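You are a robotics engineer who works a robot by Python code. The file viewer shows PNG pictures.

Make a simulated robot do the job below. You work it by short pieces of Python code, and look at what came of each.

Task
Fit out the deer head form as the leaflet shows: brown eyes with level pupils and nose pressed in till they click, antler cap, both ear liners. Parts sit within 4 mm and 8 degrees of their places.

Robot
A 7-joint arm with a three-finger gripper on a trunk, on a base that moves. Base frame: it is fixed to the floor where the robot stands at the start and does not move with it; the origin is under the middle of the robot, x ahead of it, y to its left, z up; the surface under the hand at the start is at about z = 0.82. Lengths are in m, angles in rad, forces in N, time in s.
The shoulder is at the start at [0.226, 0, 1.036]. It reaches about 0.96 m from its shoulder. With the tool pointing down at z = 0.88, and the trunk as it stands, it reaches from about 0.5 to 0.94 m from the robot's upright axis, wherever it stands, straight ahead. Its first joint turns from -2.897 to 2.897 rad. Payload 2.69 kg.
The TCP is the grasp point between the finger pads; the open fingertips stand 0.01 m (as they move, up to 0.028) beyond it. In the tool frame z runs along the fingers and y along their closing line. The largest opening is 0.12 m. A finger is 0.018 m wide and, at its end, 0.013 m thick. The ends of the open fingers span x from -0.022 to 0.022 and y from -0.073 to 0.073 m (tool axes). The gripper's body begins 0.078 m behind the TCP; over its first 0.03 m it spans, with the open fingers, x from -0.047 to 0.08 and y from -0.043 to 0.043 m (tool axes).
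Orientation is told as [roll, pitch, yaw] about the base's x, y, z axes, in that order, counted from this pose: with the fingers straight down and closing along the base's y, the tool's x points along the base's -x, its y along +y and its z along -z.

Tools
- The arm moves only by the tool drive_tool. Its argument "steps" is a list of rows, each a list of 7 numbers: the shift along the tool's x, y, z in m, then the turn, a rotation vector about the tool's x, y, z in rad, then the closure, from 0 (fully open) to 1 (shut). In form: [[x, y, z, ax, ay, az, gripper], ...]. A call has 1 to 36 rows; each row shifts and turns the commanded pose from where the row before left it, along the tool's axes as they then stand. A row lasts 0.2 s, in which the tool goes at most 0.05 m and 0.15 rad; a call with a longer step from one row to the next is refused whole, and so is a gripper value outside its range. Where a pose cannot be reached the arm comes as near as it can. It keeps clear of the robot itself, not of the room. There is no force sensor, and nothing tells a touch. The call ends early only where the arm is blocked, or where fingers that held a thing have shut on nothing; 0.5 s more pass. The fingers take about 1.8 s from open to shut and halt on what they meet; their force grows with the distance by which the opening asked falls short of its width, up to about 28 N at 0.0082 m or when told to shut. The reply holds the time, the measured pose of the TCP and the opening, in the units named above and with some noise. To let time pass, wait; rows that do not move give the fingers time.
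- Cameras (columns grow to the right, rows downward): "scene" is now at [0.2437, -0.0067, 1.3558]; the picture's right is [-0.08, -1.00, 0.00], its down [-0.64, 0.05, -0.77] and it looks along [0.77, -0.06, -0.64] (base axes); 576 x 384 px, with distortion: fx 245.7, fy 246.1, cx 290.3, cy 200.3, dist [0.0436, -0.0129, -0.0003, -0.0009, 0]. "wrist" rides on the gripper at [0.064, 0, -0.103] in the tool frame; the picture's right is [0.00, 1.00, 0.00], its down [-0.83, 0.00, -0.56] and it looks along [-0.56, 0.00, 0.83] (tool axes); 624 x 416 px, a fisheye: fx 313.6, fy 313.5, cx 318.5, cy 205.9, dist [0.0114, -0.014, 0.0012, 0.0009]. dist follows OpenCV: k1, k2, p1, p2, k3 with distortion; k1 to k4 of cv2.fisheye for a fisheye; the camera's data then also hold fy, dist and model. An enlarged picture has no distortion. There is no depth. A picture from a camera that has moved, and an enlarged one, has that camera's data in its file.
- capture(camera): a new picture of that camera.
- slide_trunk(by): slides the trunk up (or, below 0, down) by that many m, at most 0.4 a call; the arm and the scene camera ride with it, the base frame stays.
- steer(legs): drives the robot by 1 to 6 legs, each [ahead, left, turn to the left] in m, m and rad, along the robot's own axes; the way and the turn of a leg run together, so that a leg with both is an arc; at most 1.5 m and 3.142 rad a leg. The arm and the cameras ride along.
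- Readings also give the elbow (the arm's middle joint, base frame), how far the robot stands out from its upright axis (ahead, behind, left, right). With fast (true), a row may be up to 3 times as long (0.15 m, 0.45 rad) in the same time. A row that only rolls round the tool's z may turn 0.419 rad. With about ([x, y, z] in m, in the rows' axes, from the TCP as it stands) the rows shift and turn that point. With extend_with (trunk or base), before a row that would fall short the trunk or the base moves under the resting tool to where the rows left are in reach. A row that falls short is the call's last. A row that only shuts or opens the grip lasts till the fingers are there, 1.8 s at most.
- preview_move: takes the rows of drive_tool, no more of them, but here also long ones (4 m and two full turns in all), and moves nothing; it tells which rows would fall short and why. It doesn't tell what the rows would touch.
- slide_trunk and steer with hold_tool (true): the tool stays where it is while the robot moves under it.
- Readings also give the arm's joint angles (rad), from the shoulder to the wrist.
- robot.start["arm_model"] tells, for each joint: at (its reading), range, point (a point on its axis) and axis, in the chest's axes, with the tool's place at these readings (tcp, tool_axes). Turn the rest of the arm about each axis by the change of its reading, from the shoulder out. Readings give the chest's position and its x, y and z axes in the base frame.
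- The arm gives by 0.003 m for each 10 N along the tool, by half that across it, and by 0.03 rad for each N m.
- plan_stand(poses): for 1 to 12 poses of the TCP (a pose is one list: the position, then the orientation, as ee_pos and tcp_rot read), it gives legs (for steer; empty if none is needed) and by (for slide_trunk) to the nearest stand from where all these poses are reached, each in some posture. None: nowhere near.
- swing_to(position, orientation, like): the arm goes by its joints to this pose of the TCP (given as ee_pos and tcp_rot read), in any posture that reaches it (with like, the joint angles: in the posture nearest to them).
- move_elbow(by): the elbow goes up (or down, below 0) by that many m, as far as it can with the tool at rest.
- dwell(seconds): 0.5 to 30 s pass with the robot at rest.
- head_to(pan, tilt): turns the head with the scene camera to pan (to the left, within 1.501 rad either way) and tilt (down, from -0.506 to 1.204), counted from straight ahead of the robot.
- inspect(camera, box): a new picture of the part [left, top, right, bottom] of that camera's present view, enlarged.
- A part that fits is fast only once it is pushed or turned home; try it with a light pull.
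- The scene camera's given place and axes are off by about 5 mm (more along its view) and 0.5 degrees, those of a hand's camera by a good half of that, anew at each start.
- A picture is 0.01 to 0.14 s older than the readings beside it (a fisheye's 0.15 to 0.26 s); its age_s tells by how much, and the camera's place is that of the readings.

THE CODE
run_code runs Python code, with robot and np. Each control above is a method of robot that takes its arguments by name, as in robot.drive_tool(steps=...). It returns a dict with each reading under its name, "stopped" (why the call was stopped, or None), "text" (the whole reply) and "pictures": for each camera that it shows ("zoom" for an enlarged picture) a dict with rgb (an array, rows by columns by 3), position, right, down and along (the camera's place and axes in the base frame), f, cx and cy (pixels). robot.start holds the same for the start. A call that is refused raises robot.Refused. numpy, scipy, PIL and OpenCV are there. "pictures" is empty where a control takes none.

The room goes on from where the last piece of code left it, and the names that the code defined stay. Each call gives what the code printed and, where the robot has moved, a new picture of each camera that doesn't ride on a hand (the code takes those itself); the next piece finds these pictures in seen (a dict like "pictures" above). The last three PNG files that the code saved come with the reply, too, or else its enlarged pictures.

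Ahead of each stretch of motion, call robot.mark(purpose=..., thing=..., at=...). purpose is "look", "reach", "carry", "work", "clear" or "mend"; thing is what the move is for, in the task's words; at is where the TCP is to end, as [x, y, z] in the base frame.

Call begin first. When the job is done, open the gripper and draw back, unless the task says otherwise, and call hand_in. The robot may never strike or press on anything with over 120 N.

Request:
begin()

```text
The code runs in /workdir/runs/start0.
time: 0.0
ee_pos: [0.5728, -0.434, 1.0]
tcp_rot: [0.0, -0.001, -0.002]
grip_width: 0.1203
joint angles: [0.133, 1.932, 1.454, 1.431, 1.225, 1.728, 1.529]
elbow: [0.5522, -0.079, 1.1655]
trunk travel left (down, up): [-0.613, 0.0]
robot x, y, heading: [0.0003, 0.0, 0.006]
stands out: [0.641, 0.306, 0.306, 0.515]
chest position: [0.1267, 0.0001, 1.0362]
chest axes: [[1.0, 0.0, 0.0], [0.0, 1.0, 0.0], [0.0, 0.0, 1.0]]
head pan, tilt: [-0.075, 0.691]
at 0 s; pictures: scene
```

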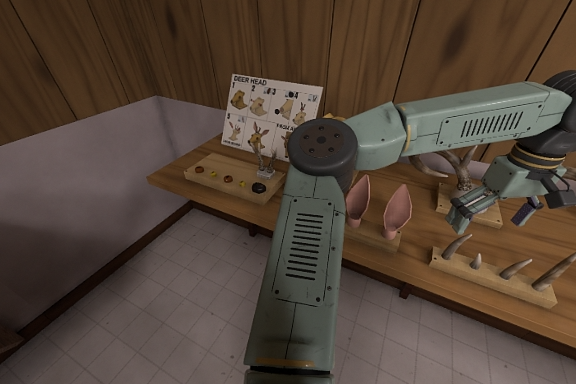

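```python
from PIL import Image
import json
print(robot.start.keys())
print(robot.start['arm_model'])
print(robot.start['text'])
def save(p,name):
    Image.fromarray(np.asarray(p['rgb']).astype(np.uint8)).save(name)
r=robot.inspect(camera='scene',box=[215,65,335,165]); save(r['pictures']['zoom'],'a.png'); print({k:v for k,v in r['pictures']['zoom'].items() if k!='rgb'}, r['pictures']['zoom']['rgb'].shape)
r=robot.inspect(camera='scene',box=[180,140,290,215]); save(r['pictures']['zoom'],'b.png')
r=robot.capture(camera='wrist'); save(r['pictures']['wrist'],'c.png');print({k:v for k,v in r['pictures']['wrist'].items() if k!='rgb'})
```

```text
dict_keys(['stopped', 'text', 'time', 'ee_pos', 'tcp_rot', 'grip_width', 'joint angles', 'elbow', 'trunk travel left (down, up)', 'robot x, y, heading', 'stands out', 'chest position', 'chest axes', 'head pan, tilt', 'pictures', 'arm_model'])
{'at': [0.13177, 1.93138, 1.45438, 1.43134, 1.2254, 1.72788, 1.52961], 'range': [[-2.86234, 2.86234], [-1.15192, 2.16421], [-2.56563, 2.56563], [0.03491, 2.56563], [-2.86234, 2.86234], [-2.00713, 2.00713], [-3.00197, 3.00197]], 'point': [[0.1, 0.0, 0.1], [0.1, 0.0, 0.0], [0.2002, -0.0133, 0.0381], [0.4279, -0.0788, 0.1309], [0.4565, -0.192, 0.1607], [0.4465, -0.4336, 0.199], [0.4465, -0.4336, 0.129]], 'axis': [[0.0, 0.0, -1.0], [-0.1315, -0.9913, 0.0], [0.9275, -0.123, 0.3529], [0.3322, -0.1611, -0.9293], [-0.0406, -0.9868, 0.1566], [0.9992, -0.0411, -0.0001], [-0.0001, -0.0001, -1.0]], 'slides': [False, False, False, False, False, False, False], 'tcp': [0.4465, -0.4336, -0.0364], 'tool_axes': [[-1.0, -0.0001, 0.0001], [-0.0001, 1.0, -0.0001], [-0.0001, -0.0001, -1.0]]}
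time: 0.0
ee_pos: [0.5728, -0.434, 1.0]
tcp_rot: [0.0, -0.001, -0.002]
grip_width: 0.1203
joint angles: [0.133, 1.932, 1.454, 1.431, 1.225, 1.728, 1.529]
elbow: [0.5522, -0.079, 1.1655]
trunk travel left (down, up): [-0.613, 0.0]
robot x, y, heading: [0.0003, 0.0, 0.006]
stands out: [0.641, 0.306, 0.306, 0.515]
chest position: [0.1267, 0.0001, 1.0362]
chest axes: [[1.0, 0.0, 0.0], [0.0, 1.0, 0.0], [0.0, 0.0, 1.0]]
head pan, tilt: [-0.075, 0.691]
{'position': array([ 0.2437, -0.0067,  1.3558]), 'right': array([-0.0756, -0.9971,  0.    ]), 'down': array([-0.6358,  0.0482, -0.7704]), 'along': array([ 0.7682, -0.0583, -0.6376]), 'f': 959.6, 'cx': 346.9, 'cy': 520.9, 'age_s': 0.025} (384, 576, 3)
{'position': array([ 0.5081, -0.4354,  1.102 ]), 'right': array([-0.005 ,  1.    , -0.0011]), 'down': array([0.8316, 0.0049, 0.5554]), 'along': array([ 0.5554,  0.0018, -0.8316]), 'f': 313.6, 'cx': 318.5, 'cy': 205.9, 'fy': 313.5, 'dist': array([ 0.0114, -0.014 ,  0.0012,  0.0009]), 'model': 'fisheye', 'age_s': 0.239}
at 0 s; pictures: a.png, b.png, c.png
```

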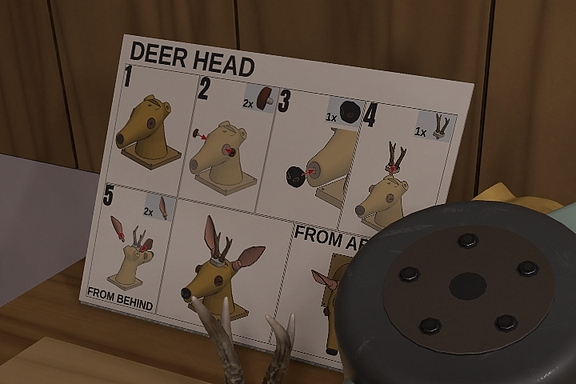

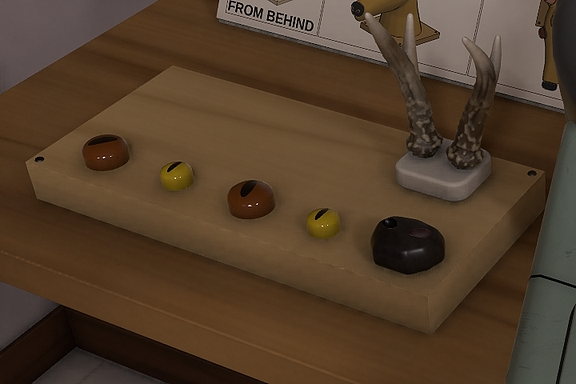

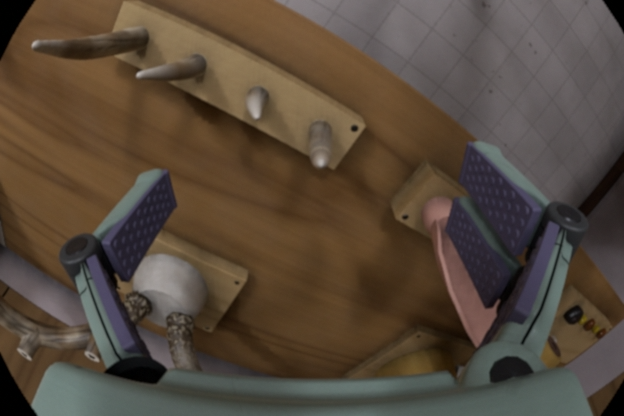

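```python
def zoom(box,name=None,cam='scene',scale=2):
    r=robot.inspect(camera=cam,box=list(map(int,box))); p=r['pictures']['zoom']
    if name:
        im=Image.fromarray(np.asarray(p['rgb']).astype(np.uint8))
        im=im.resize((im.width*scale,im.height*scale),Image.BICUBIC); im.save(name)
    return p
zoom([226,78,280,116],'a.png'); zoom([266,84,325,125],'b.png'); zoom([220,110,295,160],'c.png')
```

```text
at 0 s; pictures: a.png, b.png, c.png
```

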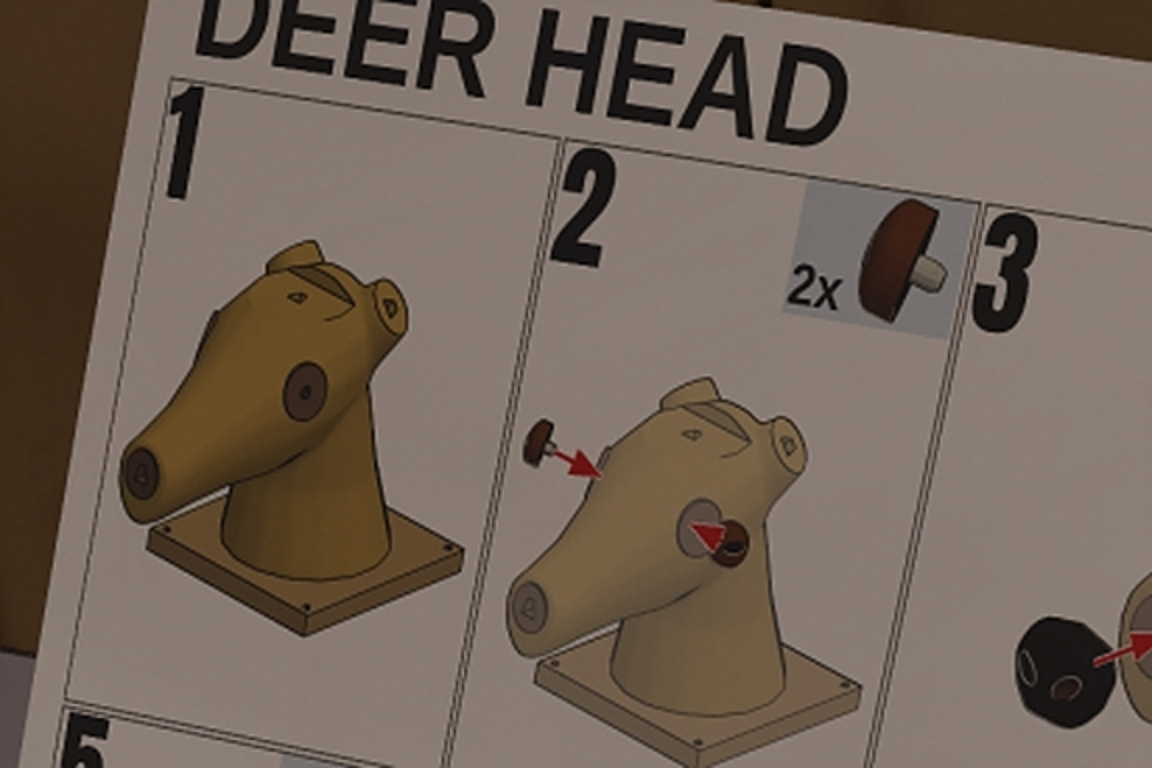

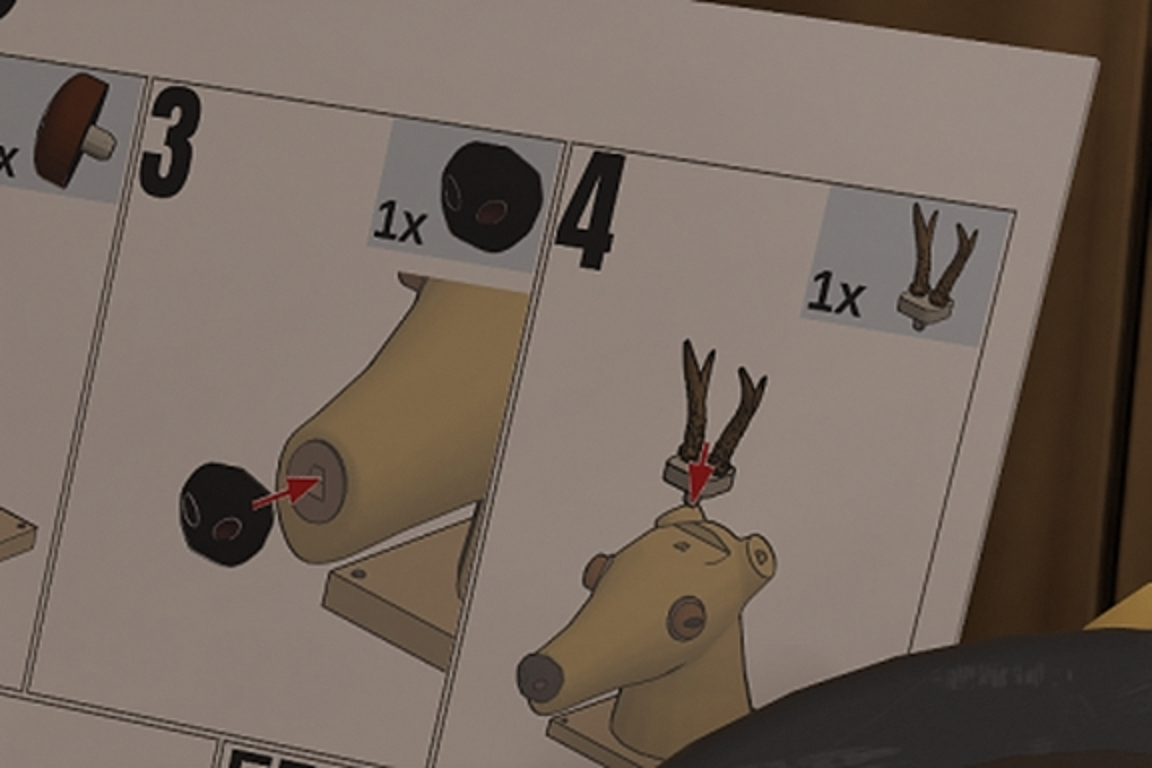

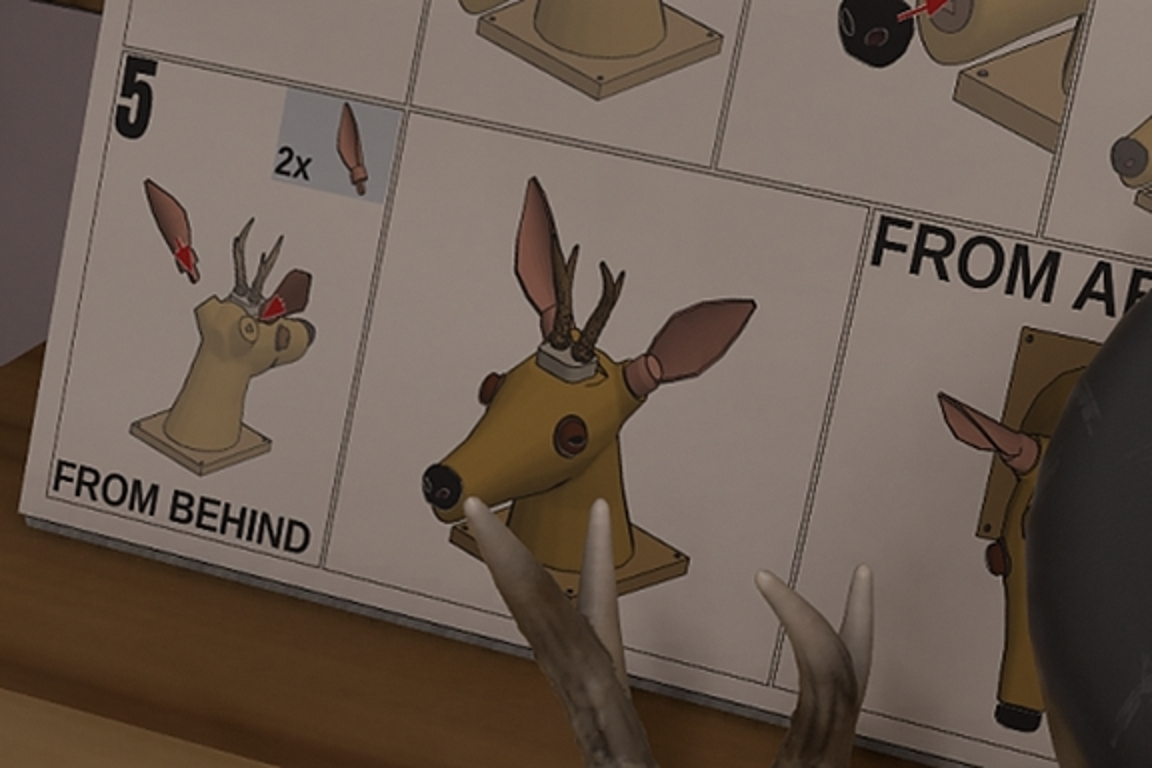

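```python
import cv2
from scipy.spatial.transform import Rotation as Rot
from scipy.optimize import least_squares
np.set_printoptions(precision=4,suppress=True,linewidth=160)
def camR(p):
    M=np.array([p['right'],p['down'],p['along']],float).T
    u,s,vt=np.linalg.svd(M); return u@vt
def camK(p): return np.array([[p['f'],0,p['cx']],[0,p.get('fy',p['f']),p['cy']],[0,0,1.]])
def ray(p,uv):
    uv=np.array(uv,float).reshape(-1,1,2); K=camK(p)
    if p.get('model')=='fisheye': n=cv2.fisheye.undistortPoints(uv,K,np.array(p['dist'],float))
    elif p.get('dist') is not None: n=cv2.undistortPoints(uv,K,np.array(p['dist'],float))
    else: n=cv2.undistortPoints(uv,K,None)
    n=n.reshape(-1,2); d=np.c_[n,np.ones(len(n))]@camR(p).T
    d/=np.linalg.norm(d,axis=1)[:,None]
    return d[0] if len(d)==1 else d
def proj(p,X):
    X=np.array(X,float).reshape(-1,3); Xc=(X-np.array(p['position']))@camR(p); K=camK(p)
    if p.get('model')=='fisheye':
        r=np.hypot(Xc[:,0],Xc[:,1]); th=np.arctan2(r,Xc[:,2]); k=p['dist']
        td=th*(1+k[0]*th**2+k[1]*th**4+k[2]*th**6+k[3]*th**8); s=td/np.maximum(r,1e-9)
        uv=np.c_[K[0,0]*Xc[:,0]*s+K[0,2],K[1,1]*Xc[:,1]*s+K[1,2]]
    else:
        d=p.get('dist'); uv=cv2.projectPoints(Xc,np.zeros(3),np.zeros(3),K,None if d is None else np.array(d,float))[0].reshape(-1,2)
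    return uv[0] if len(uv)==1 else uv
def onz(p,uv,z):
    d=ray(p,uv); o=np.array(p['position']); return o+d*(z-o[2])/d[2]
S0=robot.start['pictures']['scene']; W0=robot.capture(camera='wrist')['pictures']['wrist']
print({k:v for k,v in S0.items() if k!='rgb'})
for n,uv,z in [('corner',(148,177),.82),('edge',(275,232),.82),('edge',(345,260),.82),('edge',(570,357),.82),('eyeL',(199,169),.845),('eye2',(228,179),.845),('nose',(258,187),.845),('cap',(265,174),.845),('ear1',(354,224),.845),('ear2',(390,235),.845),('leaf',(222,145),.82)]:
    print(n,onz(S0,uv,z))
zoom([300,100,450,200],'a.png'); zoom([320,160,455,260],'b.png'); zoom([400,120,576,320],'c.png')
```

```text
{'position': array([ 0.2437, -0.0067,  1.3558]), 'right': array([-0.0756, -0.9971,  0.    ]), 'down': array([-0.6358,  0.0482, -0.7704]), 'along': array([ 0.7682, -0.0583, -0.6376]), 'f': 245.7, 'cx': 290.3, 'cy': 200.3, 'fy': 246.1, 'dist': array([ 0.0436, -0.0129, -0.0003, -0.0009,  0.    ]), 'model': 'radial', 'age_s': 0.025}
corner [1.0682 0.4728 0.82  ]
edge [0.7463 0.0005 0.82  ]
edge [ 0.6325 -0.1809  0.82  ]
edge [ 0.3849 -0.5498  0.82  ]
eyeL [1.0721 0.2801 0.845 ]
eye2 [0.9968 0.1627 0.845 ]
nose [0.94   0.0533 0.845 ]
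cap [1.0198 0.0293 0.845 ]
ear1 [ 0.7372 -0.2303  0.845 ]
ear2 [ 0.6881 -0.3175  0.845 ]
leaf [1.3153 0.2309 0.82  ]
at 0 s; pictures: a.png, b.png, c.png
```

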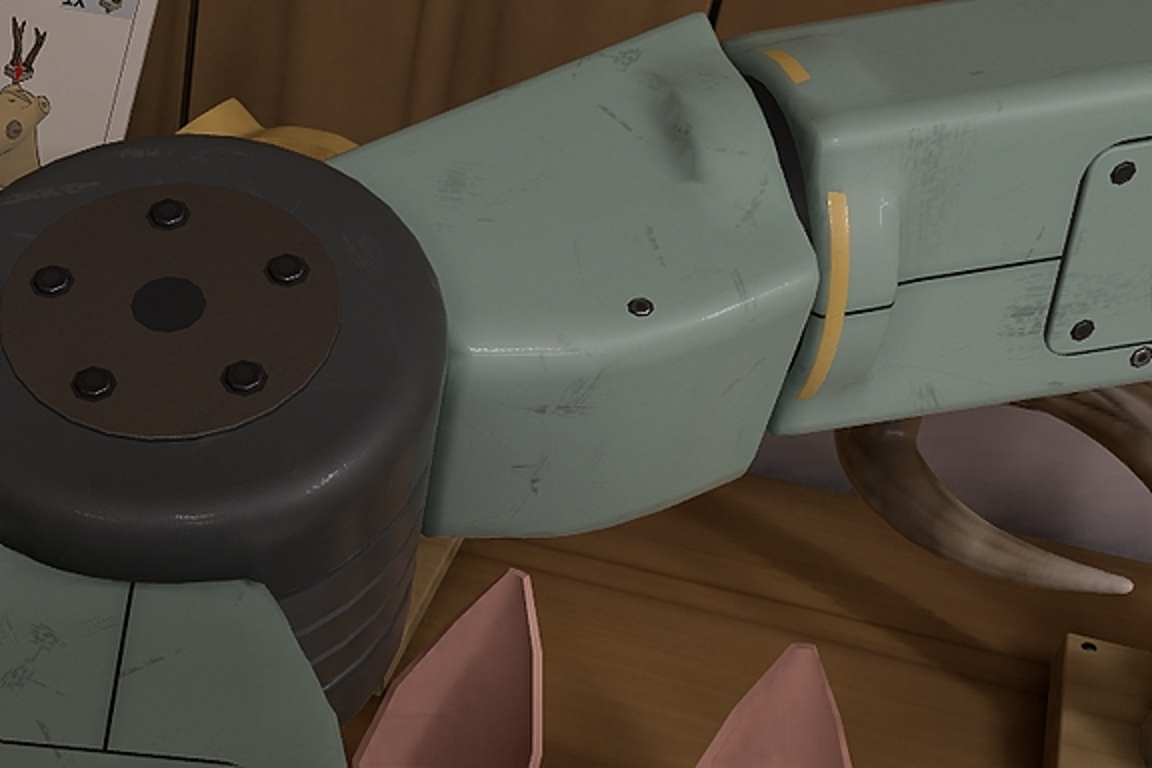

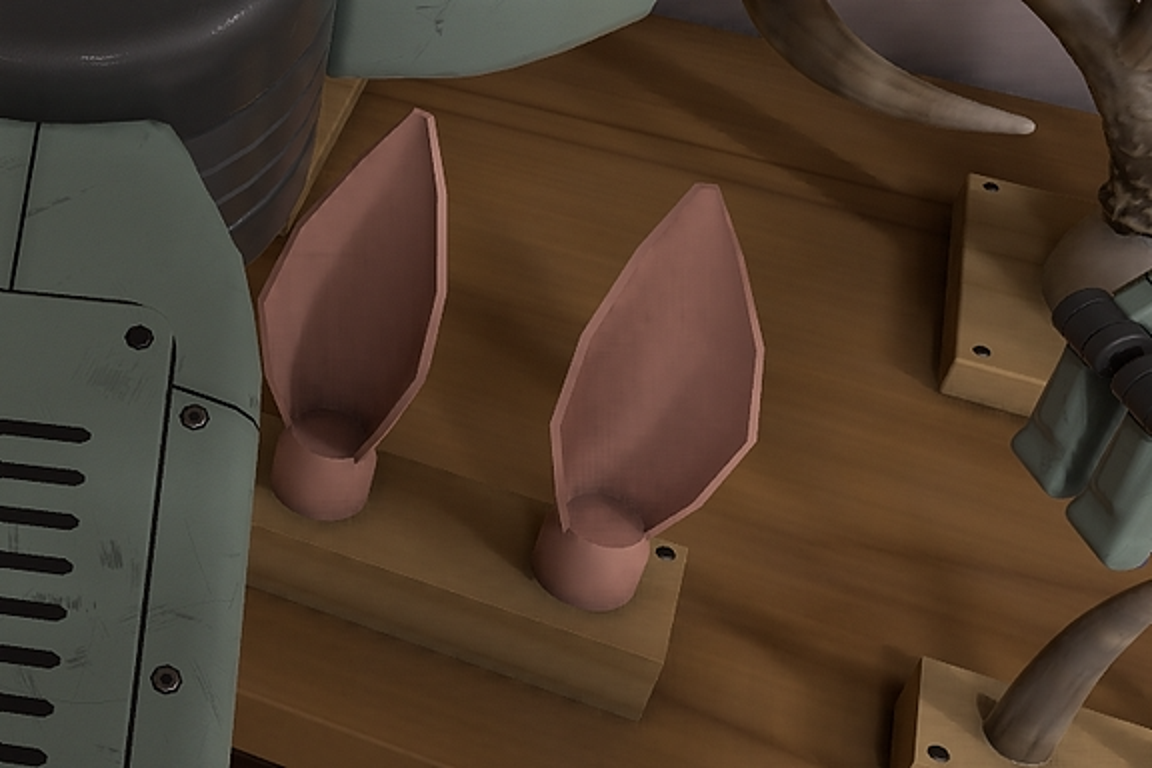

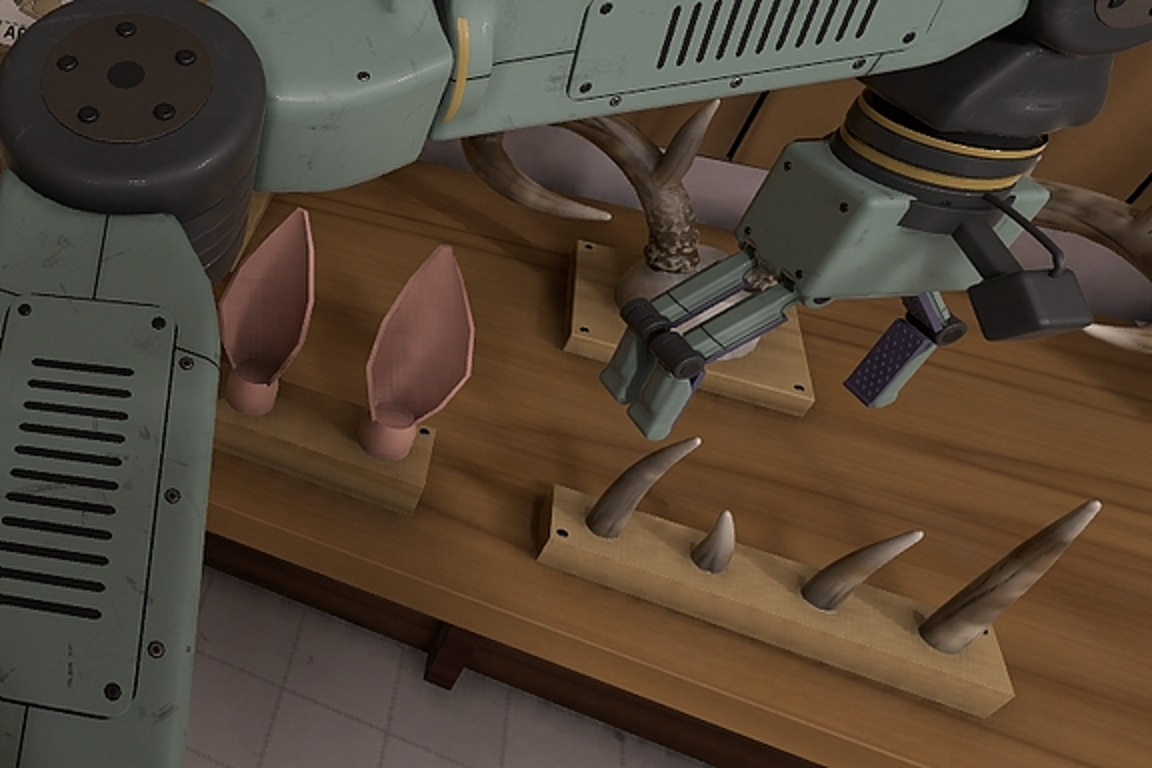

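```python
AM=robot.start['arm_model']
Q0=np.array(AM['at']); PT=np.array(AM['point']); AX=np.array(AM['axis']); AX/=np.linalg.norm(AX,axis=1)[:,None]; RNG=np.array(AM['range'])
RT0=np.array([[-1,0,0],[0,1,0],[0,0,-1.]])
def fk(q,full=False):
    R=np.eye(3); t=np.zeros(3); pts=[]
    for i in range(7):
        pts.append(R@PT[i]+t)
        Ri=cv2.Rodrigues(AX[i]*(q[i]-Q0[i]))[0]; ti=PT[i]-Ri@PT[i]
        t=R@ti+t; R=R@Ri
    p=R@np.array(AM['tcp'])+t; Rt=R@RT0
    return (p,Rt,np.array(pts)) if full else (p,Rt)
def rpy2R(rpy): return Rot.from_euler('xyz',rpy).as_matrix()@RT0
def R2rpy(R): return Rot.from_matrix(R@RT0.T).as_euler('xyz')
rs=[robot.capture(camera='wrist') for i in range(8)]
print(rs[0].keys()); print(rs[0]['text'])
for r in rs:
    p=r['pictures']['wrist']; print(p['position'],p['right'],p['along'],r.get('ee_pos'),r.get('tcp_rot'),r.get('robot x, y, heading'))
for i in range(4):
    p=robot.capture(camera='scene')['pictures']['scene']; print(p['position'],p['right'],p['along'])
r=robot.inspect(camera='wrist',box=[300,90,460,240]); print(r['text']); print({k:v for k,v in r['pictures']['zoom'].items() if k!='rgb'}, r['pictures']['zoom']['rgb'].shape); save(r['pictures']['zoom'],'a.png')
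```

```text
dict_keys(['stopped', 'text', 'taken', 'pictures'])
taken
[ 0.5081 -0.4354  1.102 ] [-0.005   1.     -0.0011] [ 0.5554  0.0018 -0.8316] None None None
[ 0.5081 -0.4354  1.102 ] [-0.005   1.     -0.0011] [ 0.5554  0.0018 -0.8316] None None None
[ 0.5081 -0.4354  1.102 ] [-0.005   1.     -0.0011] [ 0.5554  0.0018 -0.8316] None None None
[ 0.5081 -0.4354  1.102 ] [-0.005   1.     -0.0011] [ 0.5554  0.0018 -0.8316] None None None
[ 0.5081 -0.4354  1.102 ] [-0.005   1.     -0.0011] [ 0.5554  0.0018 -0.8316] None None None
[ 0.5081 -0.4354  1.102 ] [-0.005   1.     -0.0011] [ 0.5554  0.0018 -0.8316] None None None
[ 0.5081 -0.4354  1.102 ] [-0.005   1.     -0.0011] [ 0.5554  0.0018 -0.8316] None None None
[ 0.5081 -0.4354  1.102 ] [-0.005   1.     -0.0011] [ 0.5554  0.0018 -0.8316] None None None
[ 0.2437 -0.0067  1.3558] [-0.0756 -0.9971  0.    ] [ 0.7682 -0.0583 -0.6376]
[ 0.2437 -0.0067  1.3558] [-0.0756 -0.9971  0.    ] [ 0.7682 -0.0583 -0.6376]
[ 0.2437 -0.0067  1.3558] [-0.0756 -0.9971  0.    ] [ 0.7682 -0.0583 -0.6376]
[ 0.2437 -0.0067  1.3558] [-0.0756 -0.9971  0.    ] [ 0.7682 -0.0583 -0.6376]
3.49 times; it has an f, cx and cy of its own
{'position': array([ 0.5081, -0.4354,  1.102 ]), 'right': array([-0.005 ,  1.    , -0.0011]), 'down': array([0.8316, 0.0049, 0.5554]), 'along': array([ 0.5554,  0.0018, -0.8316]), 'f': 1093.8, 'cx': 67.2, 'cy': 475.8, 'age_s': 0.239} (624, 624, 3)
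at 0 s; pictures: a.png
```

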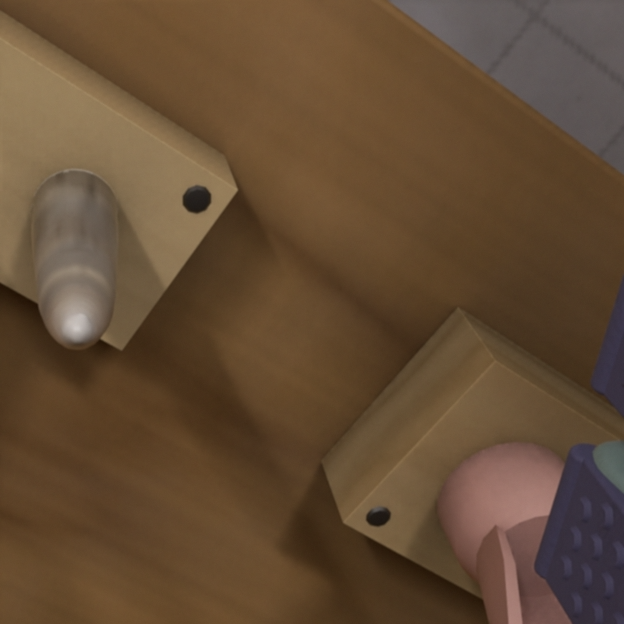

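```python
import time, pickle, os
V={}
def mosaic(cam,box,F=None):
    base=robot.capture(camera=cam)['pictures'][cam]
    tw,th=(90,60) if cam=='scene' else (90,90)
    if F is None: F=1470. if cam=='scene' else 1880.
    l,t,r,b=box
    nx=max(1,int(np.ceil((r-l-8)/(tw-8)))); ny=max(1,int(np.ceil((b-t-8)/(th-8))))
    xs=np.linspace(l,max(l,r-tw),nx); ys=np.linspace(t,max(t,b-th),ny)
    tiles=[robot.inspect(camera=cam,box=[int(x),int(y),int(x)+tw,int(y)+th])['pictures']['zoom'] for y in ys for x in xs]
    ex=np.array([[(-p['cx'])/p['f'],(-p['cy'])/p['f'],(p['rgb'].shape[1]-p['cx'])/p['f'],(p['rgb'].shape[0]-p['cy'])/p['f']] for p in tiles])
    x0,y0=ex[:,0].min(),ex[:,1].min(); x1,y1=ex[:,2].max(),ex[:,3].max()
    W=int((x1-x0)*F);H=int((y1-y0)*F); cx=-x0*F; cy=-y0*F
    acc=np.zeros((H,W,3),np.float32); ws=np.zeros((H,W),np.float32)
    for p in tiles:
        s=F/p['f']; h,w=p['rgb'].shape[:2]
        ox=cx-s*p['cx']; oy=cy-s*p['cy']; ix=max(0,int(ox)-1); iy=max(0,int(oy)-1); jx=min(W,int(ox+s*w)+2); jy=min(H,int(oy+s*h)+2)
        M=np.array([[s,0,ox-ix],[0,s,oy-iy]])
        wt=np.minimum.outer(np.minimum(np.arange(h),np.arange(h)[::-1]),np.minimum(np.arange(w),np.arange(w)[::-1])).astype(np.float32)+.01
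        wi=cv2.warpAffine(wt,M,(jx-ix,jy-iy))
        acc[iy:jy,ix:jx]+=cv2.warpAffine(np.asarray(p['rgb'],np.float32),M,(jx-ix,jy-iy),flags=cv2.INTER_CUBIC,borderMode=cv2.BORDER_REPLICATE)*wi[...,None]; ws[iy:jy,ix:jx]+=wi
    rgb=np.clip(acc/np.maximum(ws,1e-6)[...,None],0,255).astype(np.uint8)
    p=tiles[0]
    assert all(np.allclose(t_['along'],base['along']) for t_ in tiles)
    return dict(rgb=rgb,f=F,cx=cx,cy=cy,position=p['position'],right=p['right'],down=p['down'],along=p['along'],base=base,cam=cam)
t0=time.time()
V['s0']=mosaic('scene',[140,65,576,320]); print(V['s0']['rgb'].shape,time.time()-t0)
V['w0']=mosaic('wrist',[90,60,560,400],F=1400.); print(V['w0']['rgb'].shape,time.time()-t0)
def show(p,name,box=None,W=1152,gain=1.0,pts=None,grid=None,lines=None):
    im=np.asarray(p['rgb']); 
    if box is None: box=[0,0,im.shape[1],im.shape[0]]
    l,t,r,b=box; s=W/(r-l)
    M=np.array([[s,0,-l*s],[0,s,-t*s]])
    if s<0.7: im=cv2.GaussianBlur(im,(0,0),0.4/s)
    o=cv2.warpAffine(im,M,(int(W),int((b-t)*s)),flags=cv2.INTER_CUBIC)
    o=np.clip(o.astype(np.float32)*gain,0,255).astype(np.uint8).copy()
    if grid:
        for x in range(int(np.ceil(l/grid))*grid,int(r),grid):
            cv2.line(o,(int((x-l)*s),0),(int((x-l)*s),10),(255,255,255),1); cv2.putText(o,str(x),(int((x-l)*s)+2,22),0,0.4,(255,255,255),1)
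        for y in range(int(np.ceil(t/grid))*grid,int(b),grid):
            cv2.line(o,(0,int((y-t)*s)),(10,int((y-t)*s)),(255,255,255),1); cv2.putText(o,str(y),(12,int((y-t)*s)+4),0,0.4,(255,255,255),1)
    if pts is not None:
        for u,v in np.array(pts).reshape(-1,2):
            if abs(u)<1e5 and abs(v)<1e5: cv2.circle(o,(int(round((u-l)*s*16)),int(round((v-t)*s*16))),24,(0,255,0),-1,cv2.LINE_AA,4)
    if lines is not None:
        cols=[(0,255,0),(0,255,255),(255,0,255),(255,255,0),(255,80,80),(80,160,255)]
        for i,L in enumerate(lines):
            cv2.polylines(o,[np.round((np.array(L)-[l,t])*s*16).astype(np.int32)],False,cols[i%6],1,cv2.LINE_AA,4)
    if name: Image.fromarray(o).save(name)
    return o
show(V['s0'],'a.png',grid=200,gain=1.4); show(V['w0'],'b.png',grid=200,gain=1.4)
```

```text
(1510, 2555, 3) 22.418266534805298
(2348, 3166, 3) 76.92932271957397
at 0 s; pictures: a.png, b.png
```

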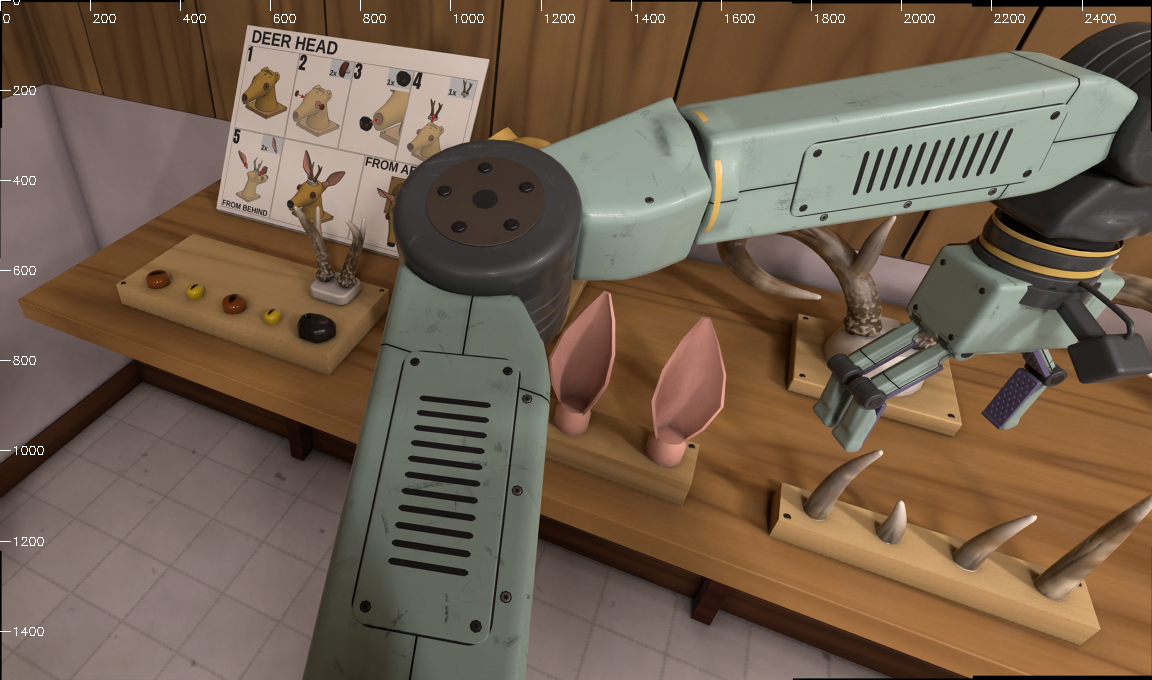

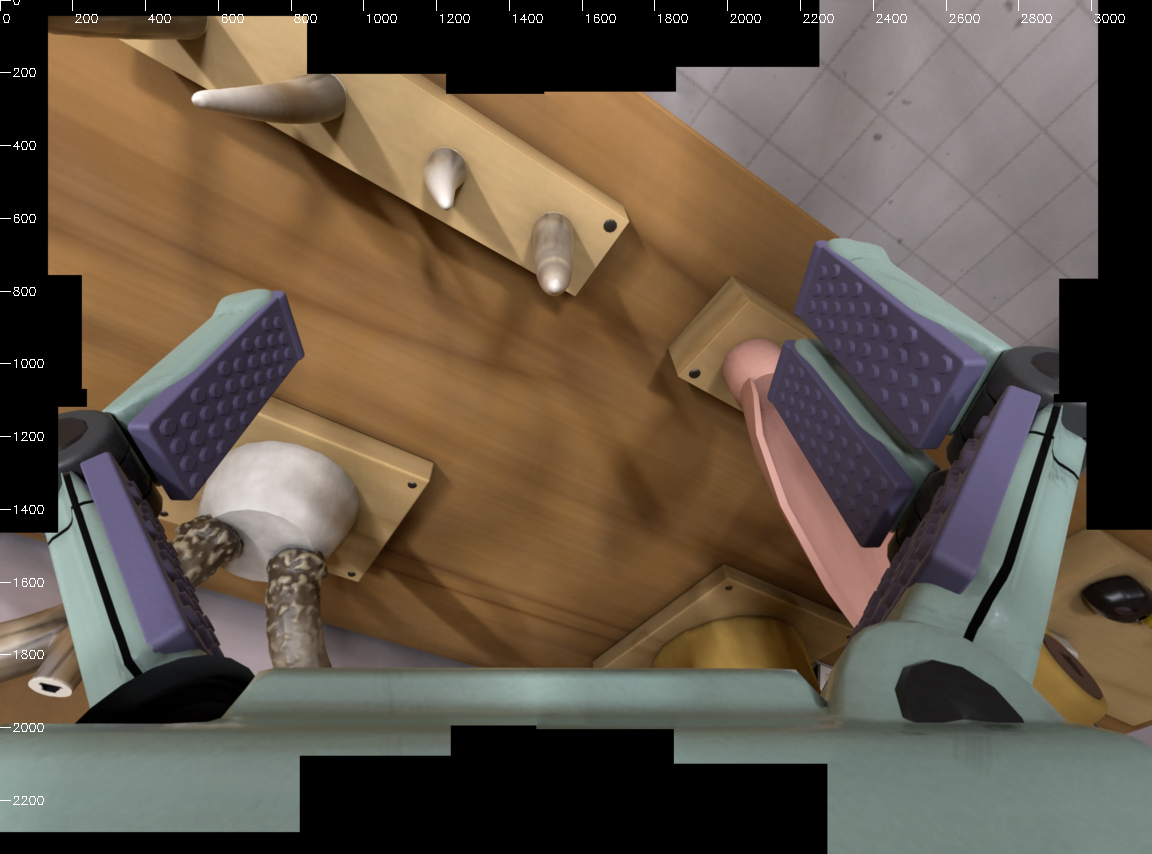

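```python
def tri(obs):
    A=np.zeros((3,3));b=np.zeros(3);L=[]
    for p,uv in obs:
        d=ray(p,uv);o=np.array(p['position']);P=np.eye(3)-np.outer(d,d);A+=P;b+=P@o;L.append((P,o))
    X=np.linalg.solve(A,b); return X,np.array([np.linalg.norm(P@(X-o)) for P,o in L])
s0,w0=V['s0'],V['w0']
print('ear stand screw',tri([(s0,(1534,989)),(w0,(1909,1026))]))
print('tine screw',tri([(s0,(1747,1144)),(w0,(1676,621))]))
print('ear stand foot',tri([(s0,(1523,1118)),(w0,(2013,760))]))
e1=onz(s0,(42,663),.82); e2=onz(s0,(2155,1497),.82); d=(e1-e2)/np.linalg.norm(e1-e2); print(e1,e2,d,np.arctan2(-d[0],d[1]))
HB=np.arctan2(-d[0],d[1]); RB=Rot.from_euler('z',HB).as_matrix()
for n,X in [('edge',e1),('formscrew',onz(w0,(2003,1615),.838)),('wallfoot',onz(S0,(193,207),0)),('wallfoot2',onz(S0,(0,368),0)),('obj',onz(S0,(20,340),0)),('leg',onz(S0,(252,236),0)),('leg',onz(S0,(403,298),0))]: print(n,X,RB.T@X)
for z in (.9,.93,.96): print('nose',RB.T@onz(w0,(2950,1835),z))
for z in (1.0,1.03,1.06): print('top',RB.T@onz(s0,(1190,310),z))
zoom([0,260,180,383],'a.png')
```

```text
ear stand screw (array([ 0.694 , -0.3446,  0.8464]), array([0.0013, 0.0013]))
tine screw (array([ 0.6032, -0.4025,  0.8411]), array([0.0025, 0.0025]))
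ear stand foot (array([ 0.6403, -0.3243,  0.8207]), array([0.0013, 0.0013]))
[1.0691 0.4787 0.82  ] [ 0.4585 -0.4843  0.82  ] [0.5355 0.8445 0.    ] -0.5651548085517532
edge [1.0691 0.4787 0.82  ] [0.6465 0.9768 0.82  ]
formscrew [ 0.9351 -0.2727  0.838 ] [0.9357 0.2705 0.838 ]
wallfoot [1.8512 0.683  0.    ] [1.1975 1.5682 0.    ]
wallfoot2 [0.7614 1.3051 0.    ] [-0.056   1.5099  0.    ]
obj [0.8838 1.304  0.    ] [0.048  1.5746 0.    ]
leg [1.4887 0.1811 0.    ] [1.1602 0.9502 0.    ]
leg [ 0.9431 -0.7155  0.    ] [ 1.1796 -0.0992  0.    ]
nose [0.8034 0.497  0.9   ]
nose [0.7825 0.409  0.93  ]
nose [0.7615 0.321  0.96  ]
top [1.1104 0.3885 1.    ]
top [1.0344 0.3663 1.03  ]
top [0.9585 0.3441 1.06  ]
at 0 s; pictures: a.png
```

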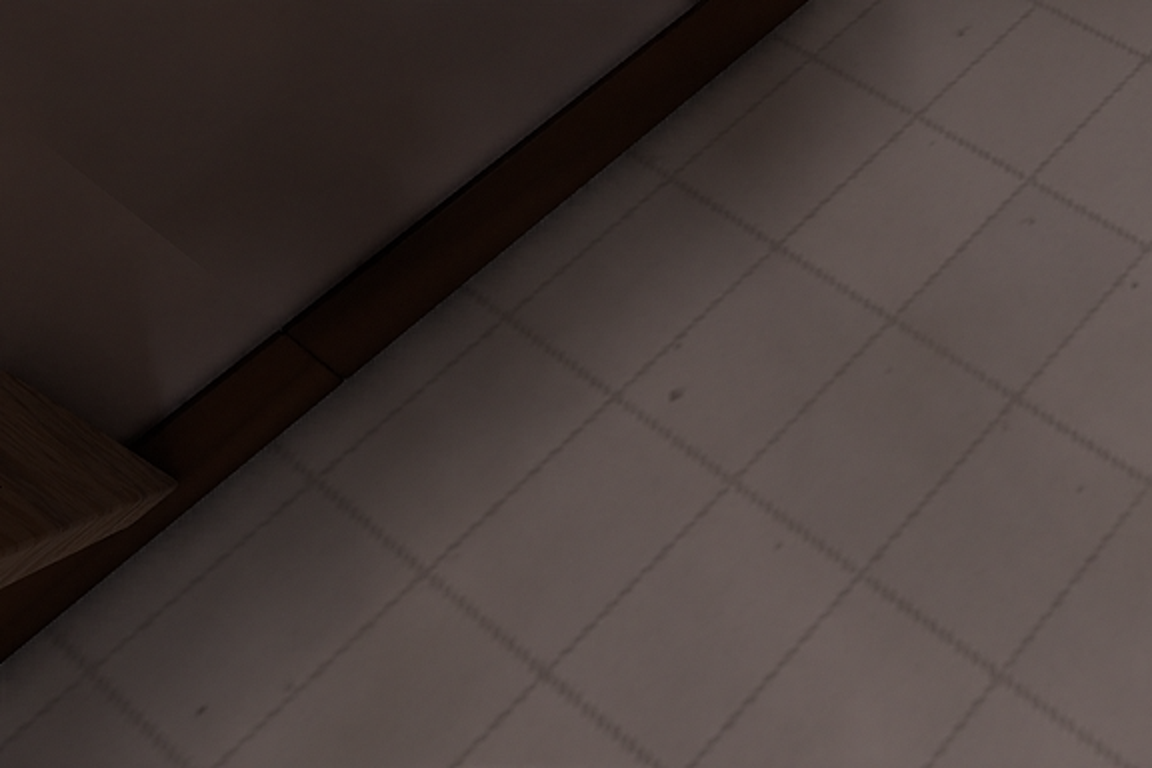

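```python
LOG=[]
def rd(r):
    LOG.append({k:v for k,v in r.items() if k!='pictures'})
    print(r['text']); 
    if r.get('stopped'): print('STOPPED',r['stopped'])
    return r
robot.mark(purpose='look',thing='floor in front of the bench',at=[0.573,-0.434,1.0])
r=rd(robot.head_to(pan=0.75,tilt=0.85)); S1=r['pictures']['scene'] if 'scene' in r['pictures'] else robot.capture(camera='scene')['pictures']['scene']
print({k:v for k,v in S1.items() if k!='rgb'})
p=robot.capture(camera='wrist')['pictures']['wrist']; print(p['position'],p['right'],p['along'])
show(S1,'a.png',gain=1.6,grid=50)
```

```text
time: 1.6
ee_pos: [0.5728, -0.434, 1.0]
tcp_rot: [0.0, -0.001, -0.002]
grip_width: 0.1203
joint angles: [0.133, 1.932, 1.454, 1.431, 1.225, 1.728, 1.529]
elbow: [0.5522, -0.079, 1.1655]
trunk travel left (down, up): [-0.613, 0.0]
robot x, y, heading: [0.0003, 0.0, 0.006]
stands out: [0.641, 0.306, 0.306, 0.515]
chest position: [0.1267, 0.0001, 1.0362]
chest axes: [[1.0, 0.0, 0.0], [0.0, 1.0, 0.0], [0.0, 0.0, 1.0]]
head pan, tilt: [0.75, 0.848]
{'position': array([0.2149, 0.055 , 1.3425]), 'right': array([ 0.6824, -0.731 ,  0.    ]), 'down': array([-0.5484, -0.5119, -0.6612]), 'along': array([ 0.4833,  0.4512, -0.7502]), 'f': 245.7, 'cx': 290.3, 'cy': 200.3, 'fy': 246.1, 'dist': array([ 0.0436, -0.0129, -0.0003, -0.0009,  0.    ]), 'model': 'radial', 'age_s': 0.038}
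[ 0.5081 -0.4354  1.102 ] [-0.005   1.     -0.0012] [ 0.5554  0.0018 -0.8316]
at 2 s; pictures: scene, a.png
```

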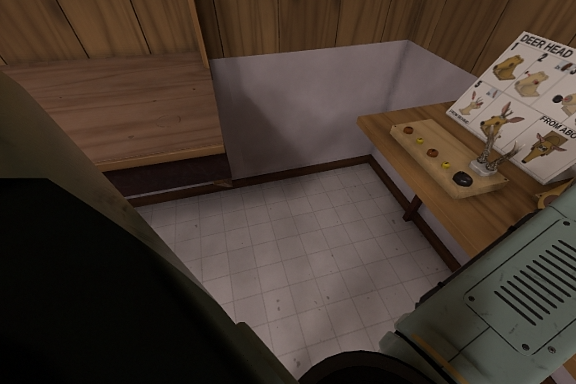

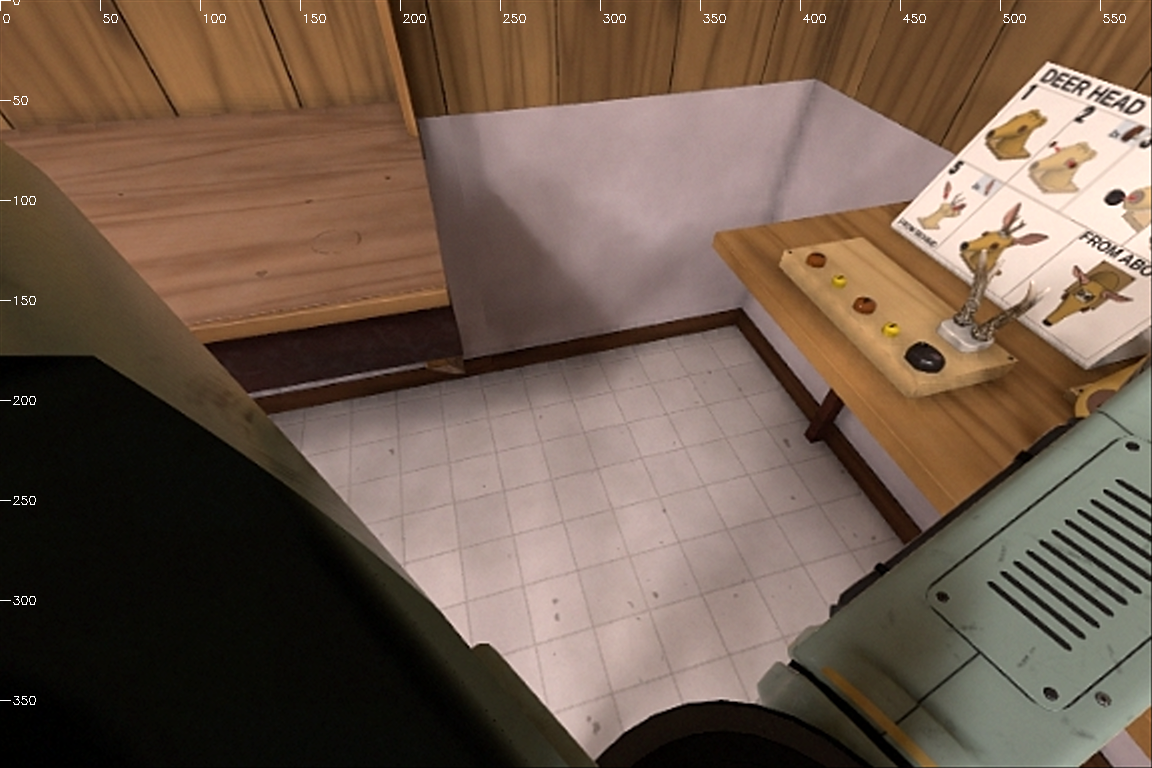

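```python
def onplane(p,uv,P,n):
    d=ray(p,uv); o=np.array(p['position']); return o+d*(((np.array(P)-o)@n)/(d@n))[...,None] if d.ndim>1 else o+d*((np.array(P)-o)@n)/(d@n)
for uv in [(369,162),(133,207)]: print('wall',RB.T@onz(S1,uv,0))
X=onplane(S1,(198,52),RB@[0,1.54,0],RB[:,1]); print(RB.T@X)
for uv in [(224,145),(97,163)]: print('desk',RB.T@onz(S1,uv,X[2]))
V['s1']=mosaic('scene',[385,95,576,215]); show(V['s1'],'a.png',gain=1.5,grid=100)
zoom([510,125,576,175],'b.png')
```

```text
wall [1.1973 1.5541 0.    ]
wall [-0.6308  1.5232  0.    ]
[0.0594 1.54   0.9162]
desk [0.1161 0.7769 0.9162]
desk [-0.2068  0.7764  0.9162]
at 2 s; pictures: a.png, b.png
```

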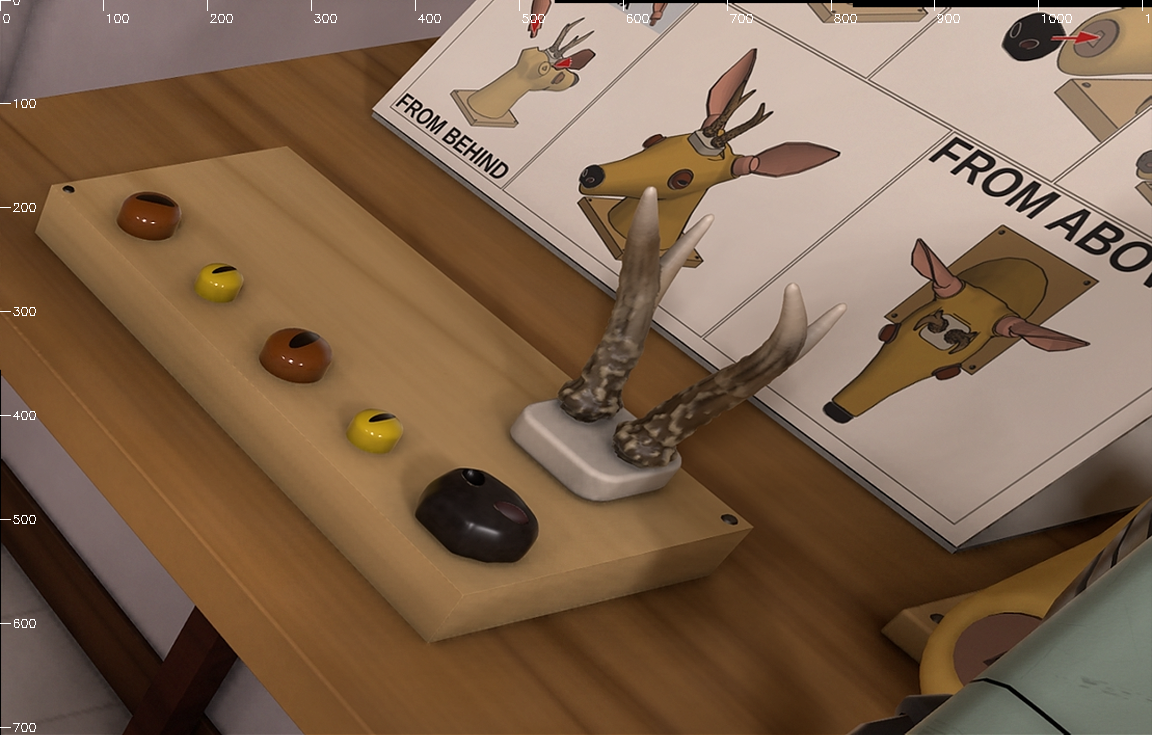

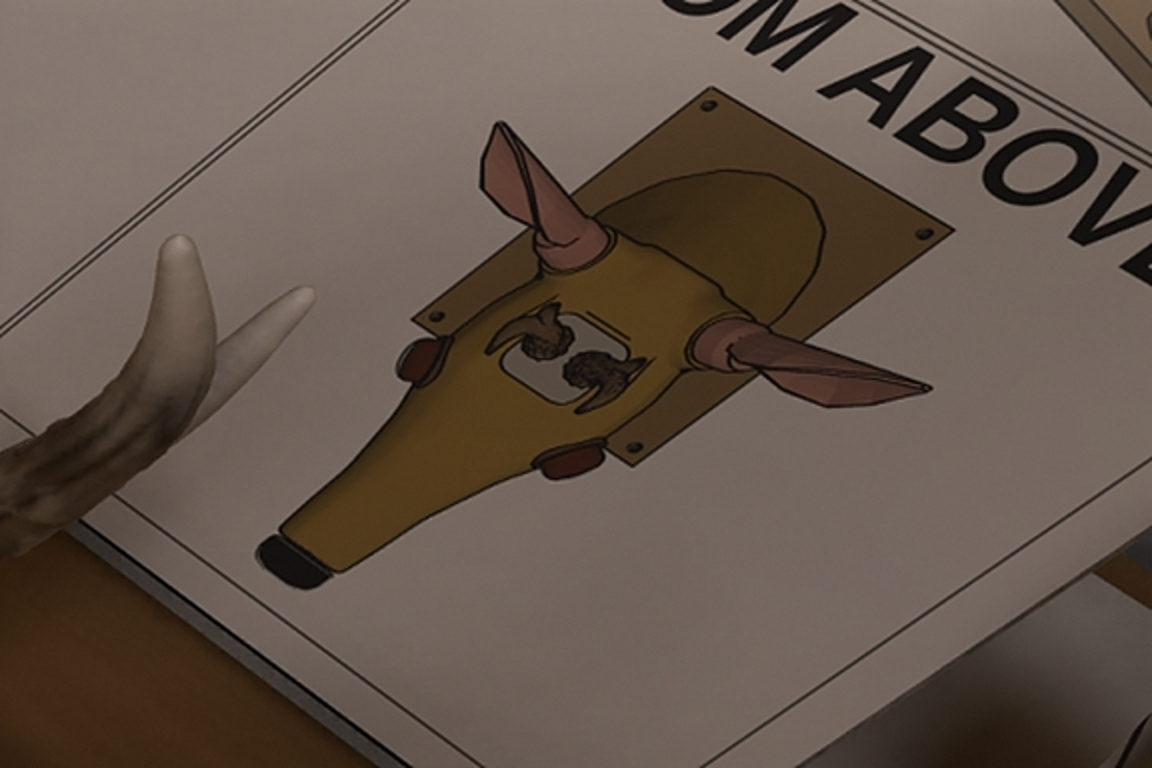

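```python
p=zoom([60,100,270,240]); show(p,'a.png',gain=2.2); p=zoom([130,0,280,100]); show(p,'b.png',gain=2.2); p=zoom([190,135,270,195]); show(p,'c.png',gain=2.5)
print(tri([(S0,(27,336.5)),(S1,(231,180))])); print(RB.T@tri([(S0,(27,336.5)),(S1,(231,180))])[0])
```

```text
(array([0.7239, 0.9643, 0.3655]), array([0.0223, 0.0223]))
[0.0949 1.2021 0.3655]
at 2 s; pictures: a.png, b.png, c.png
```

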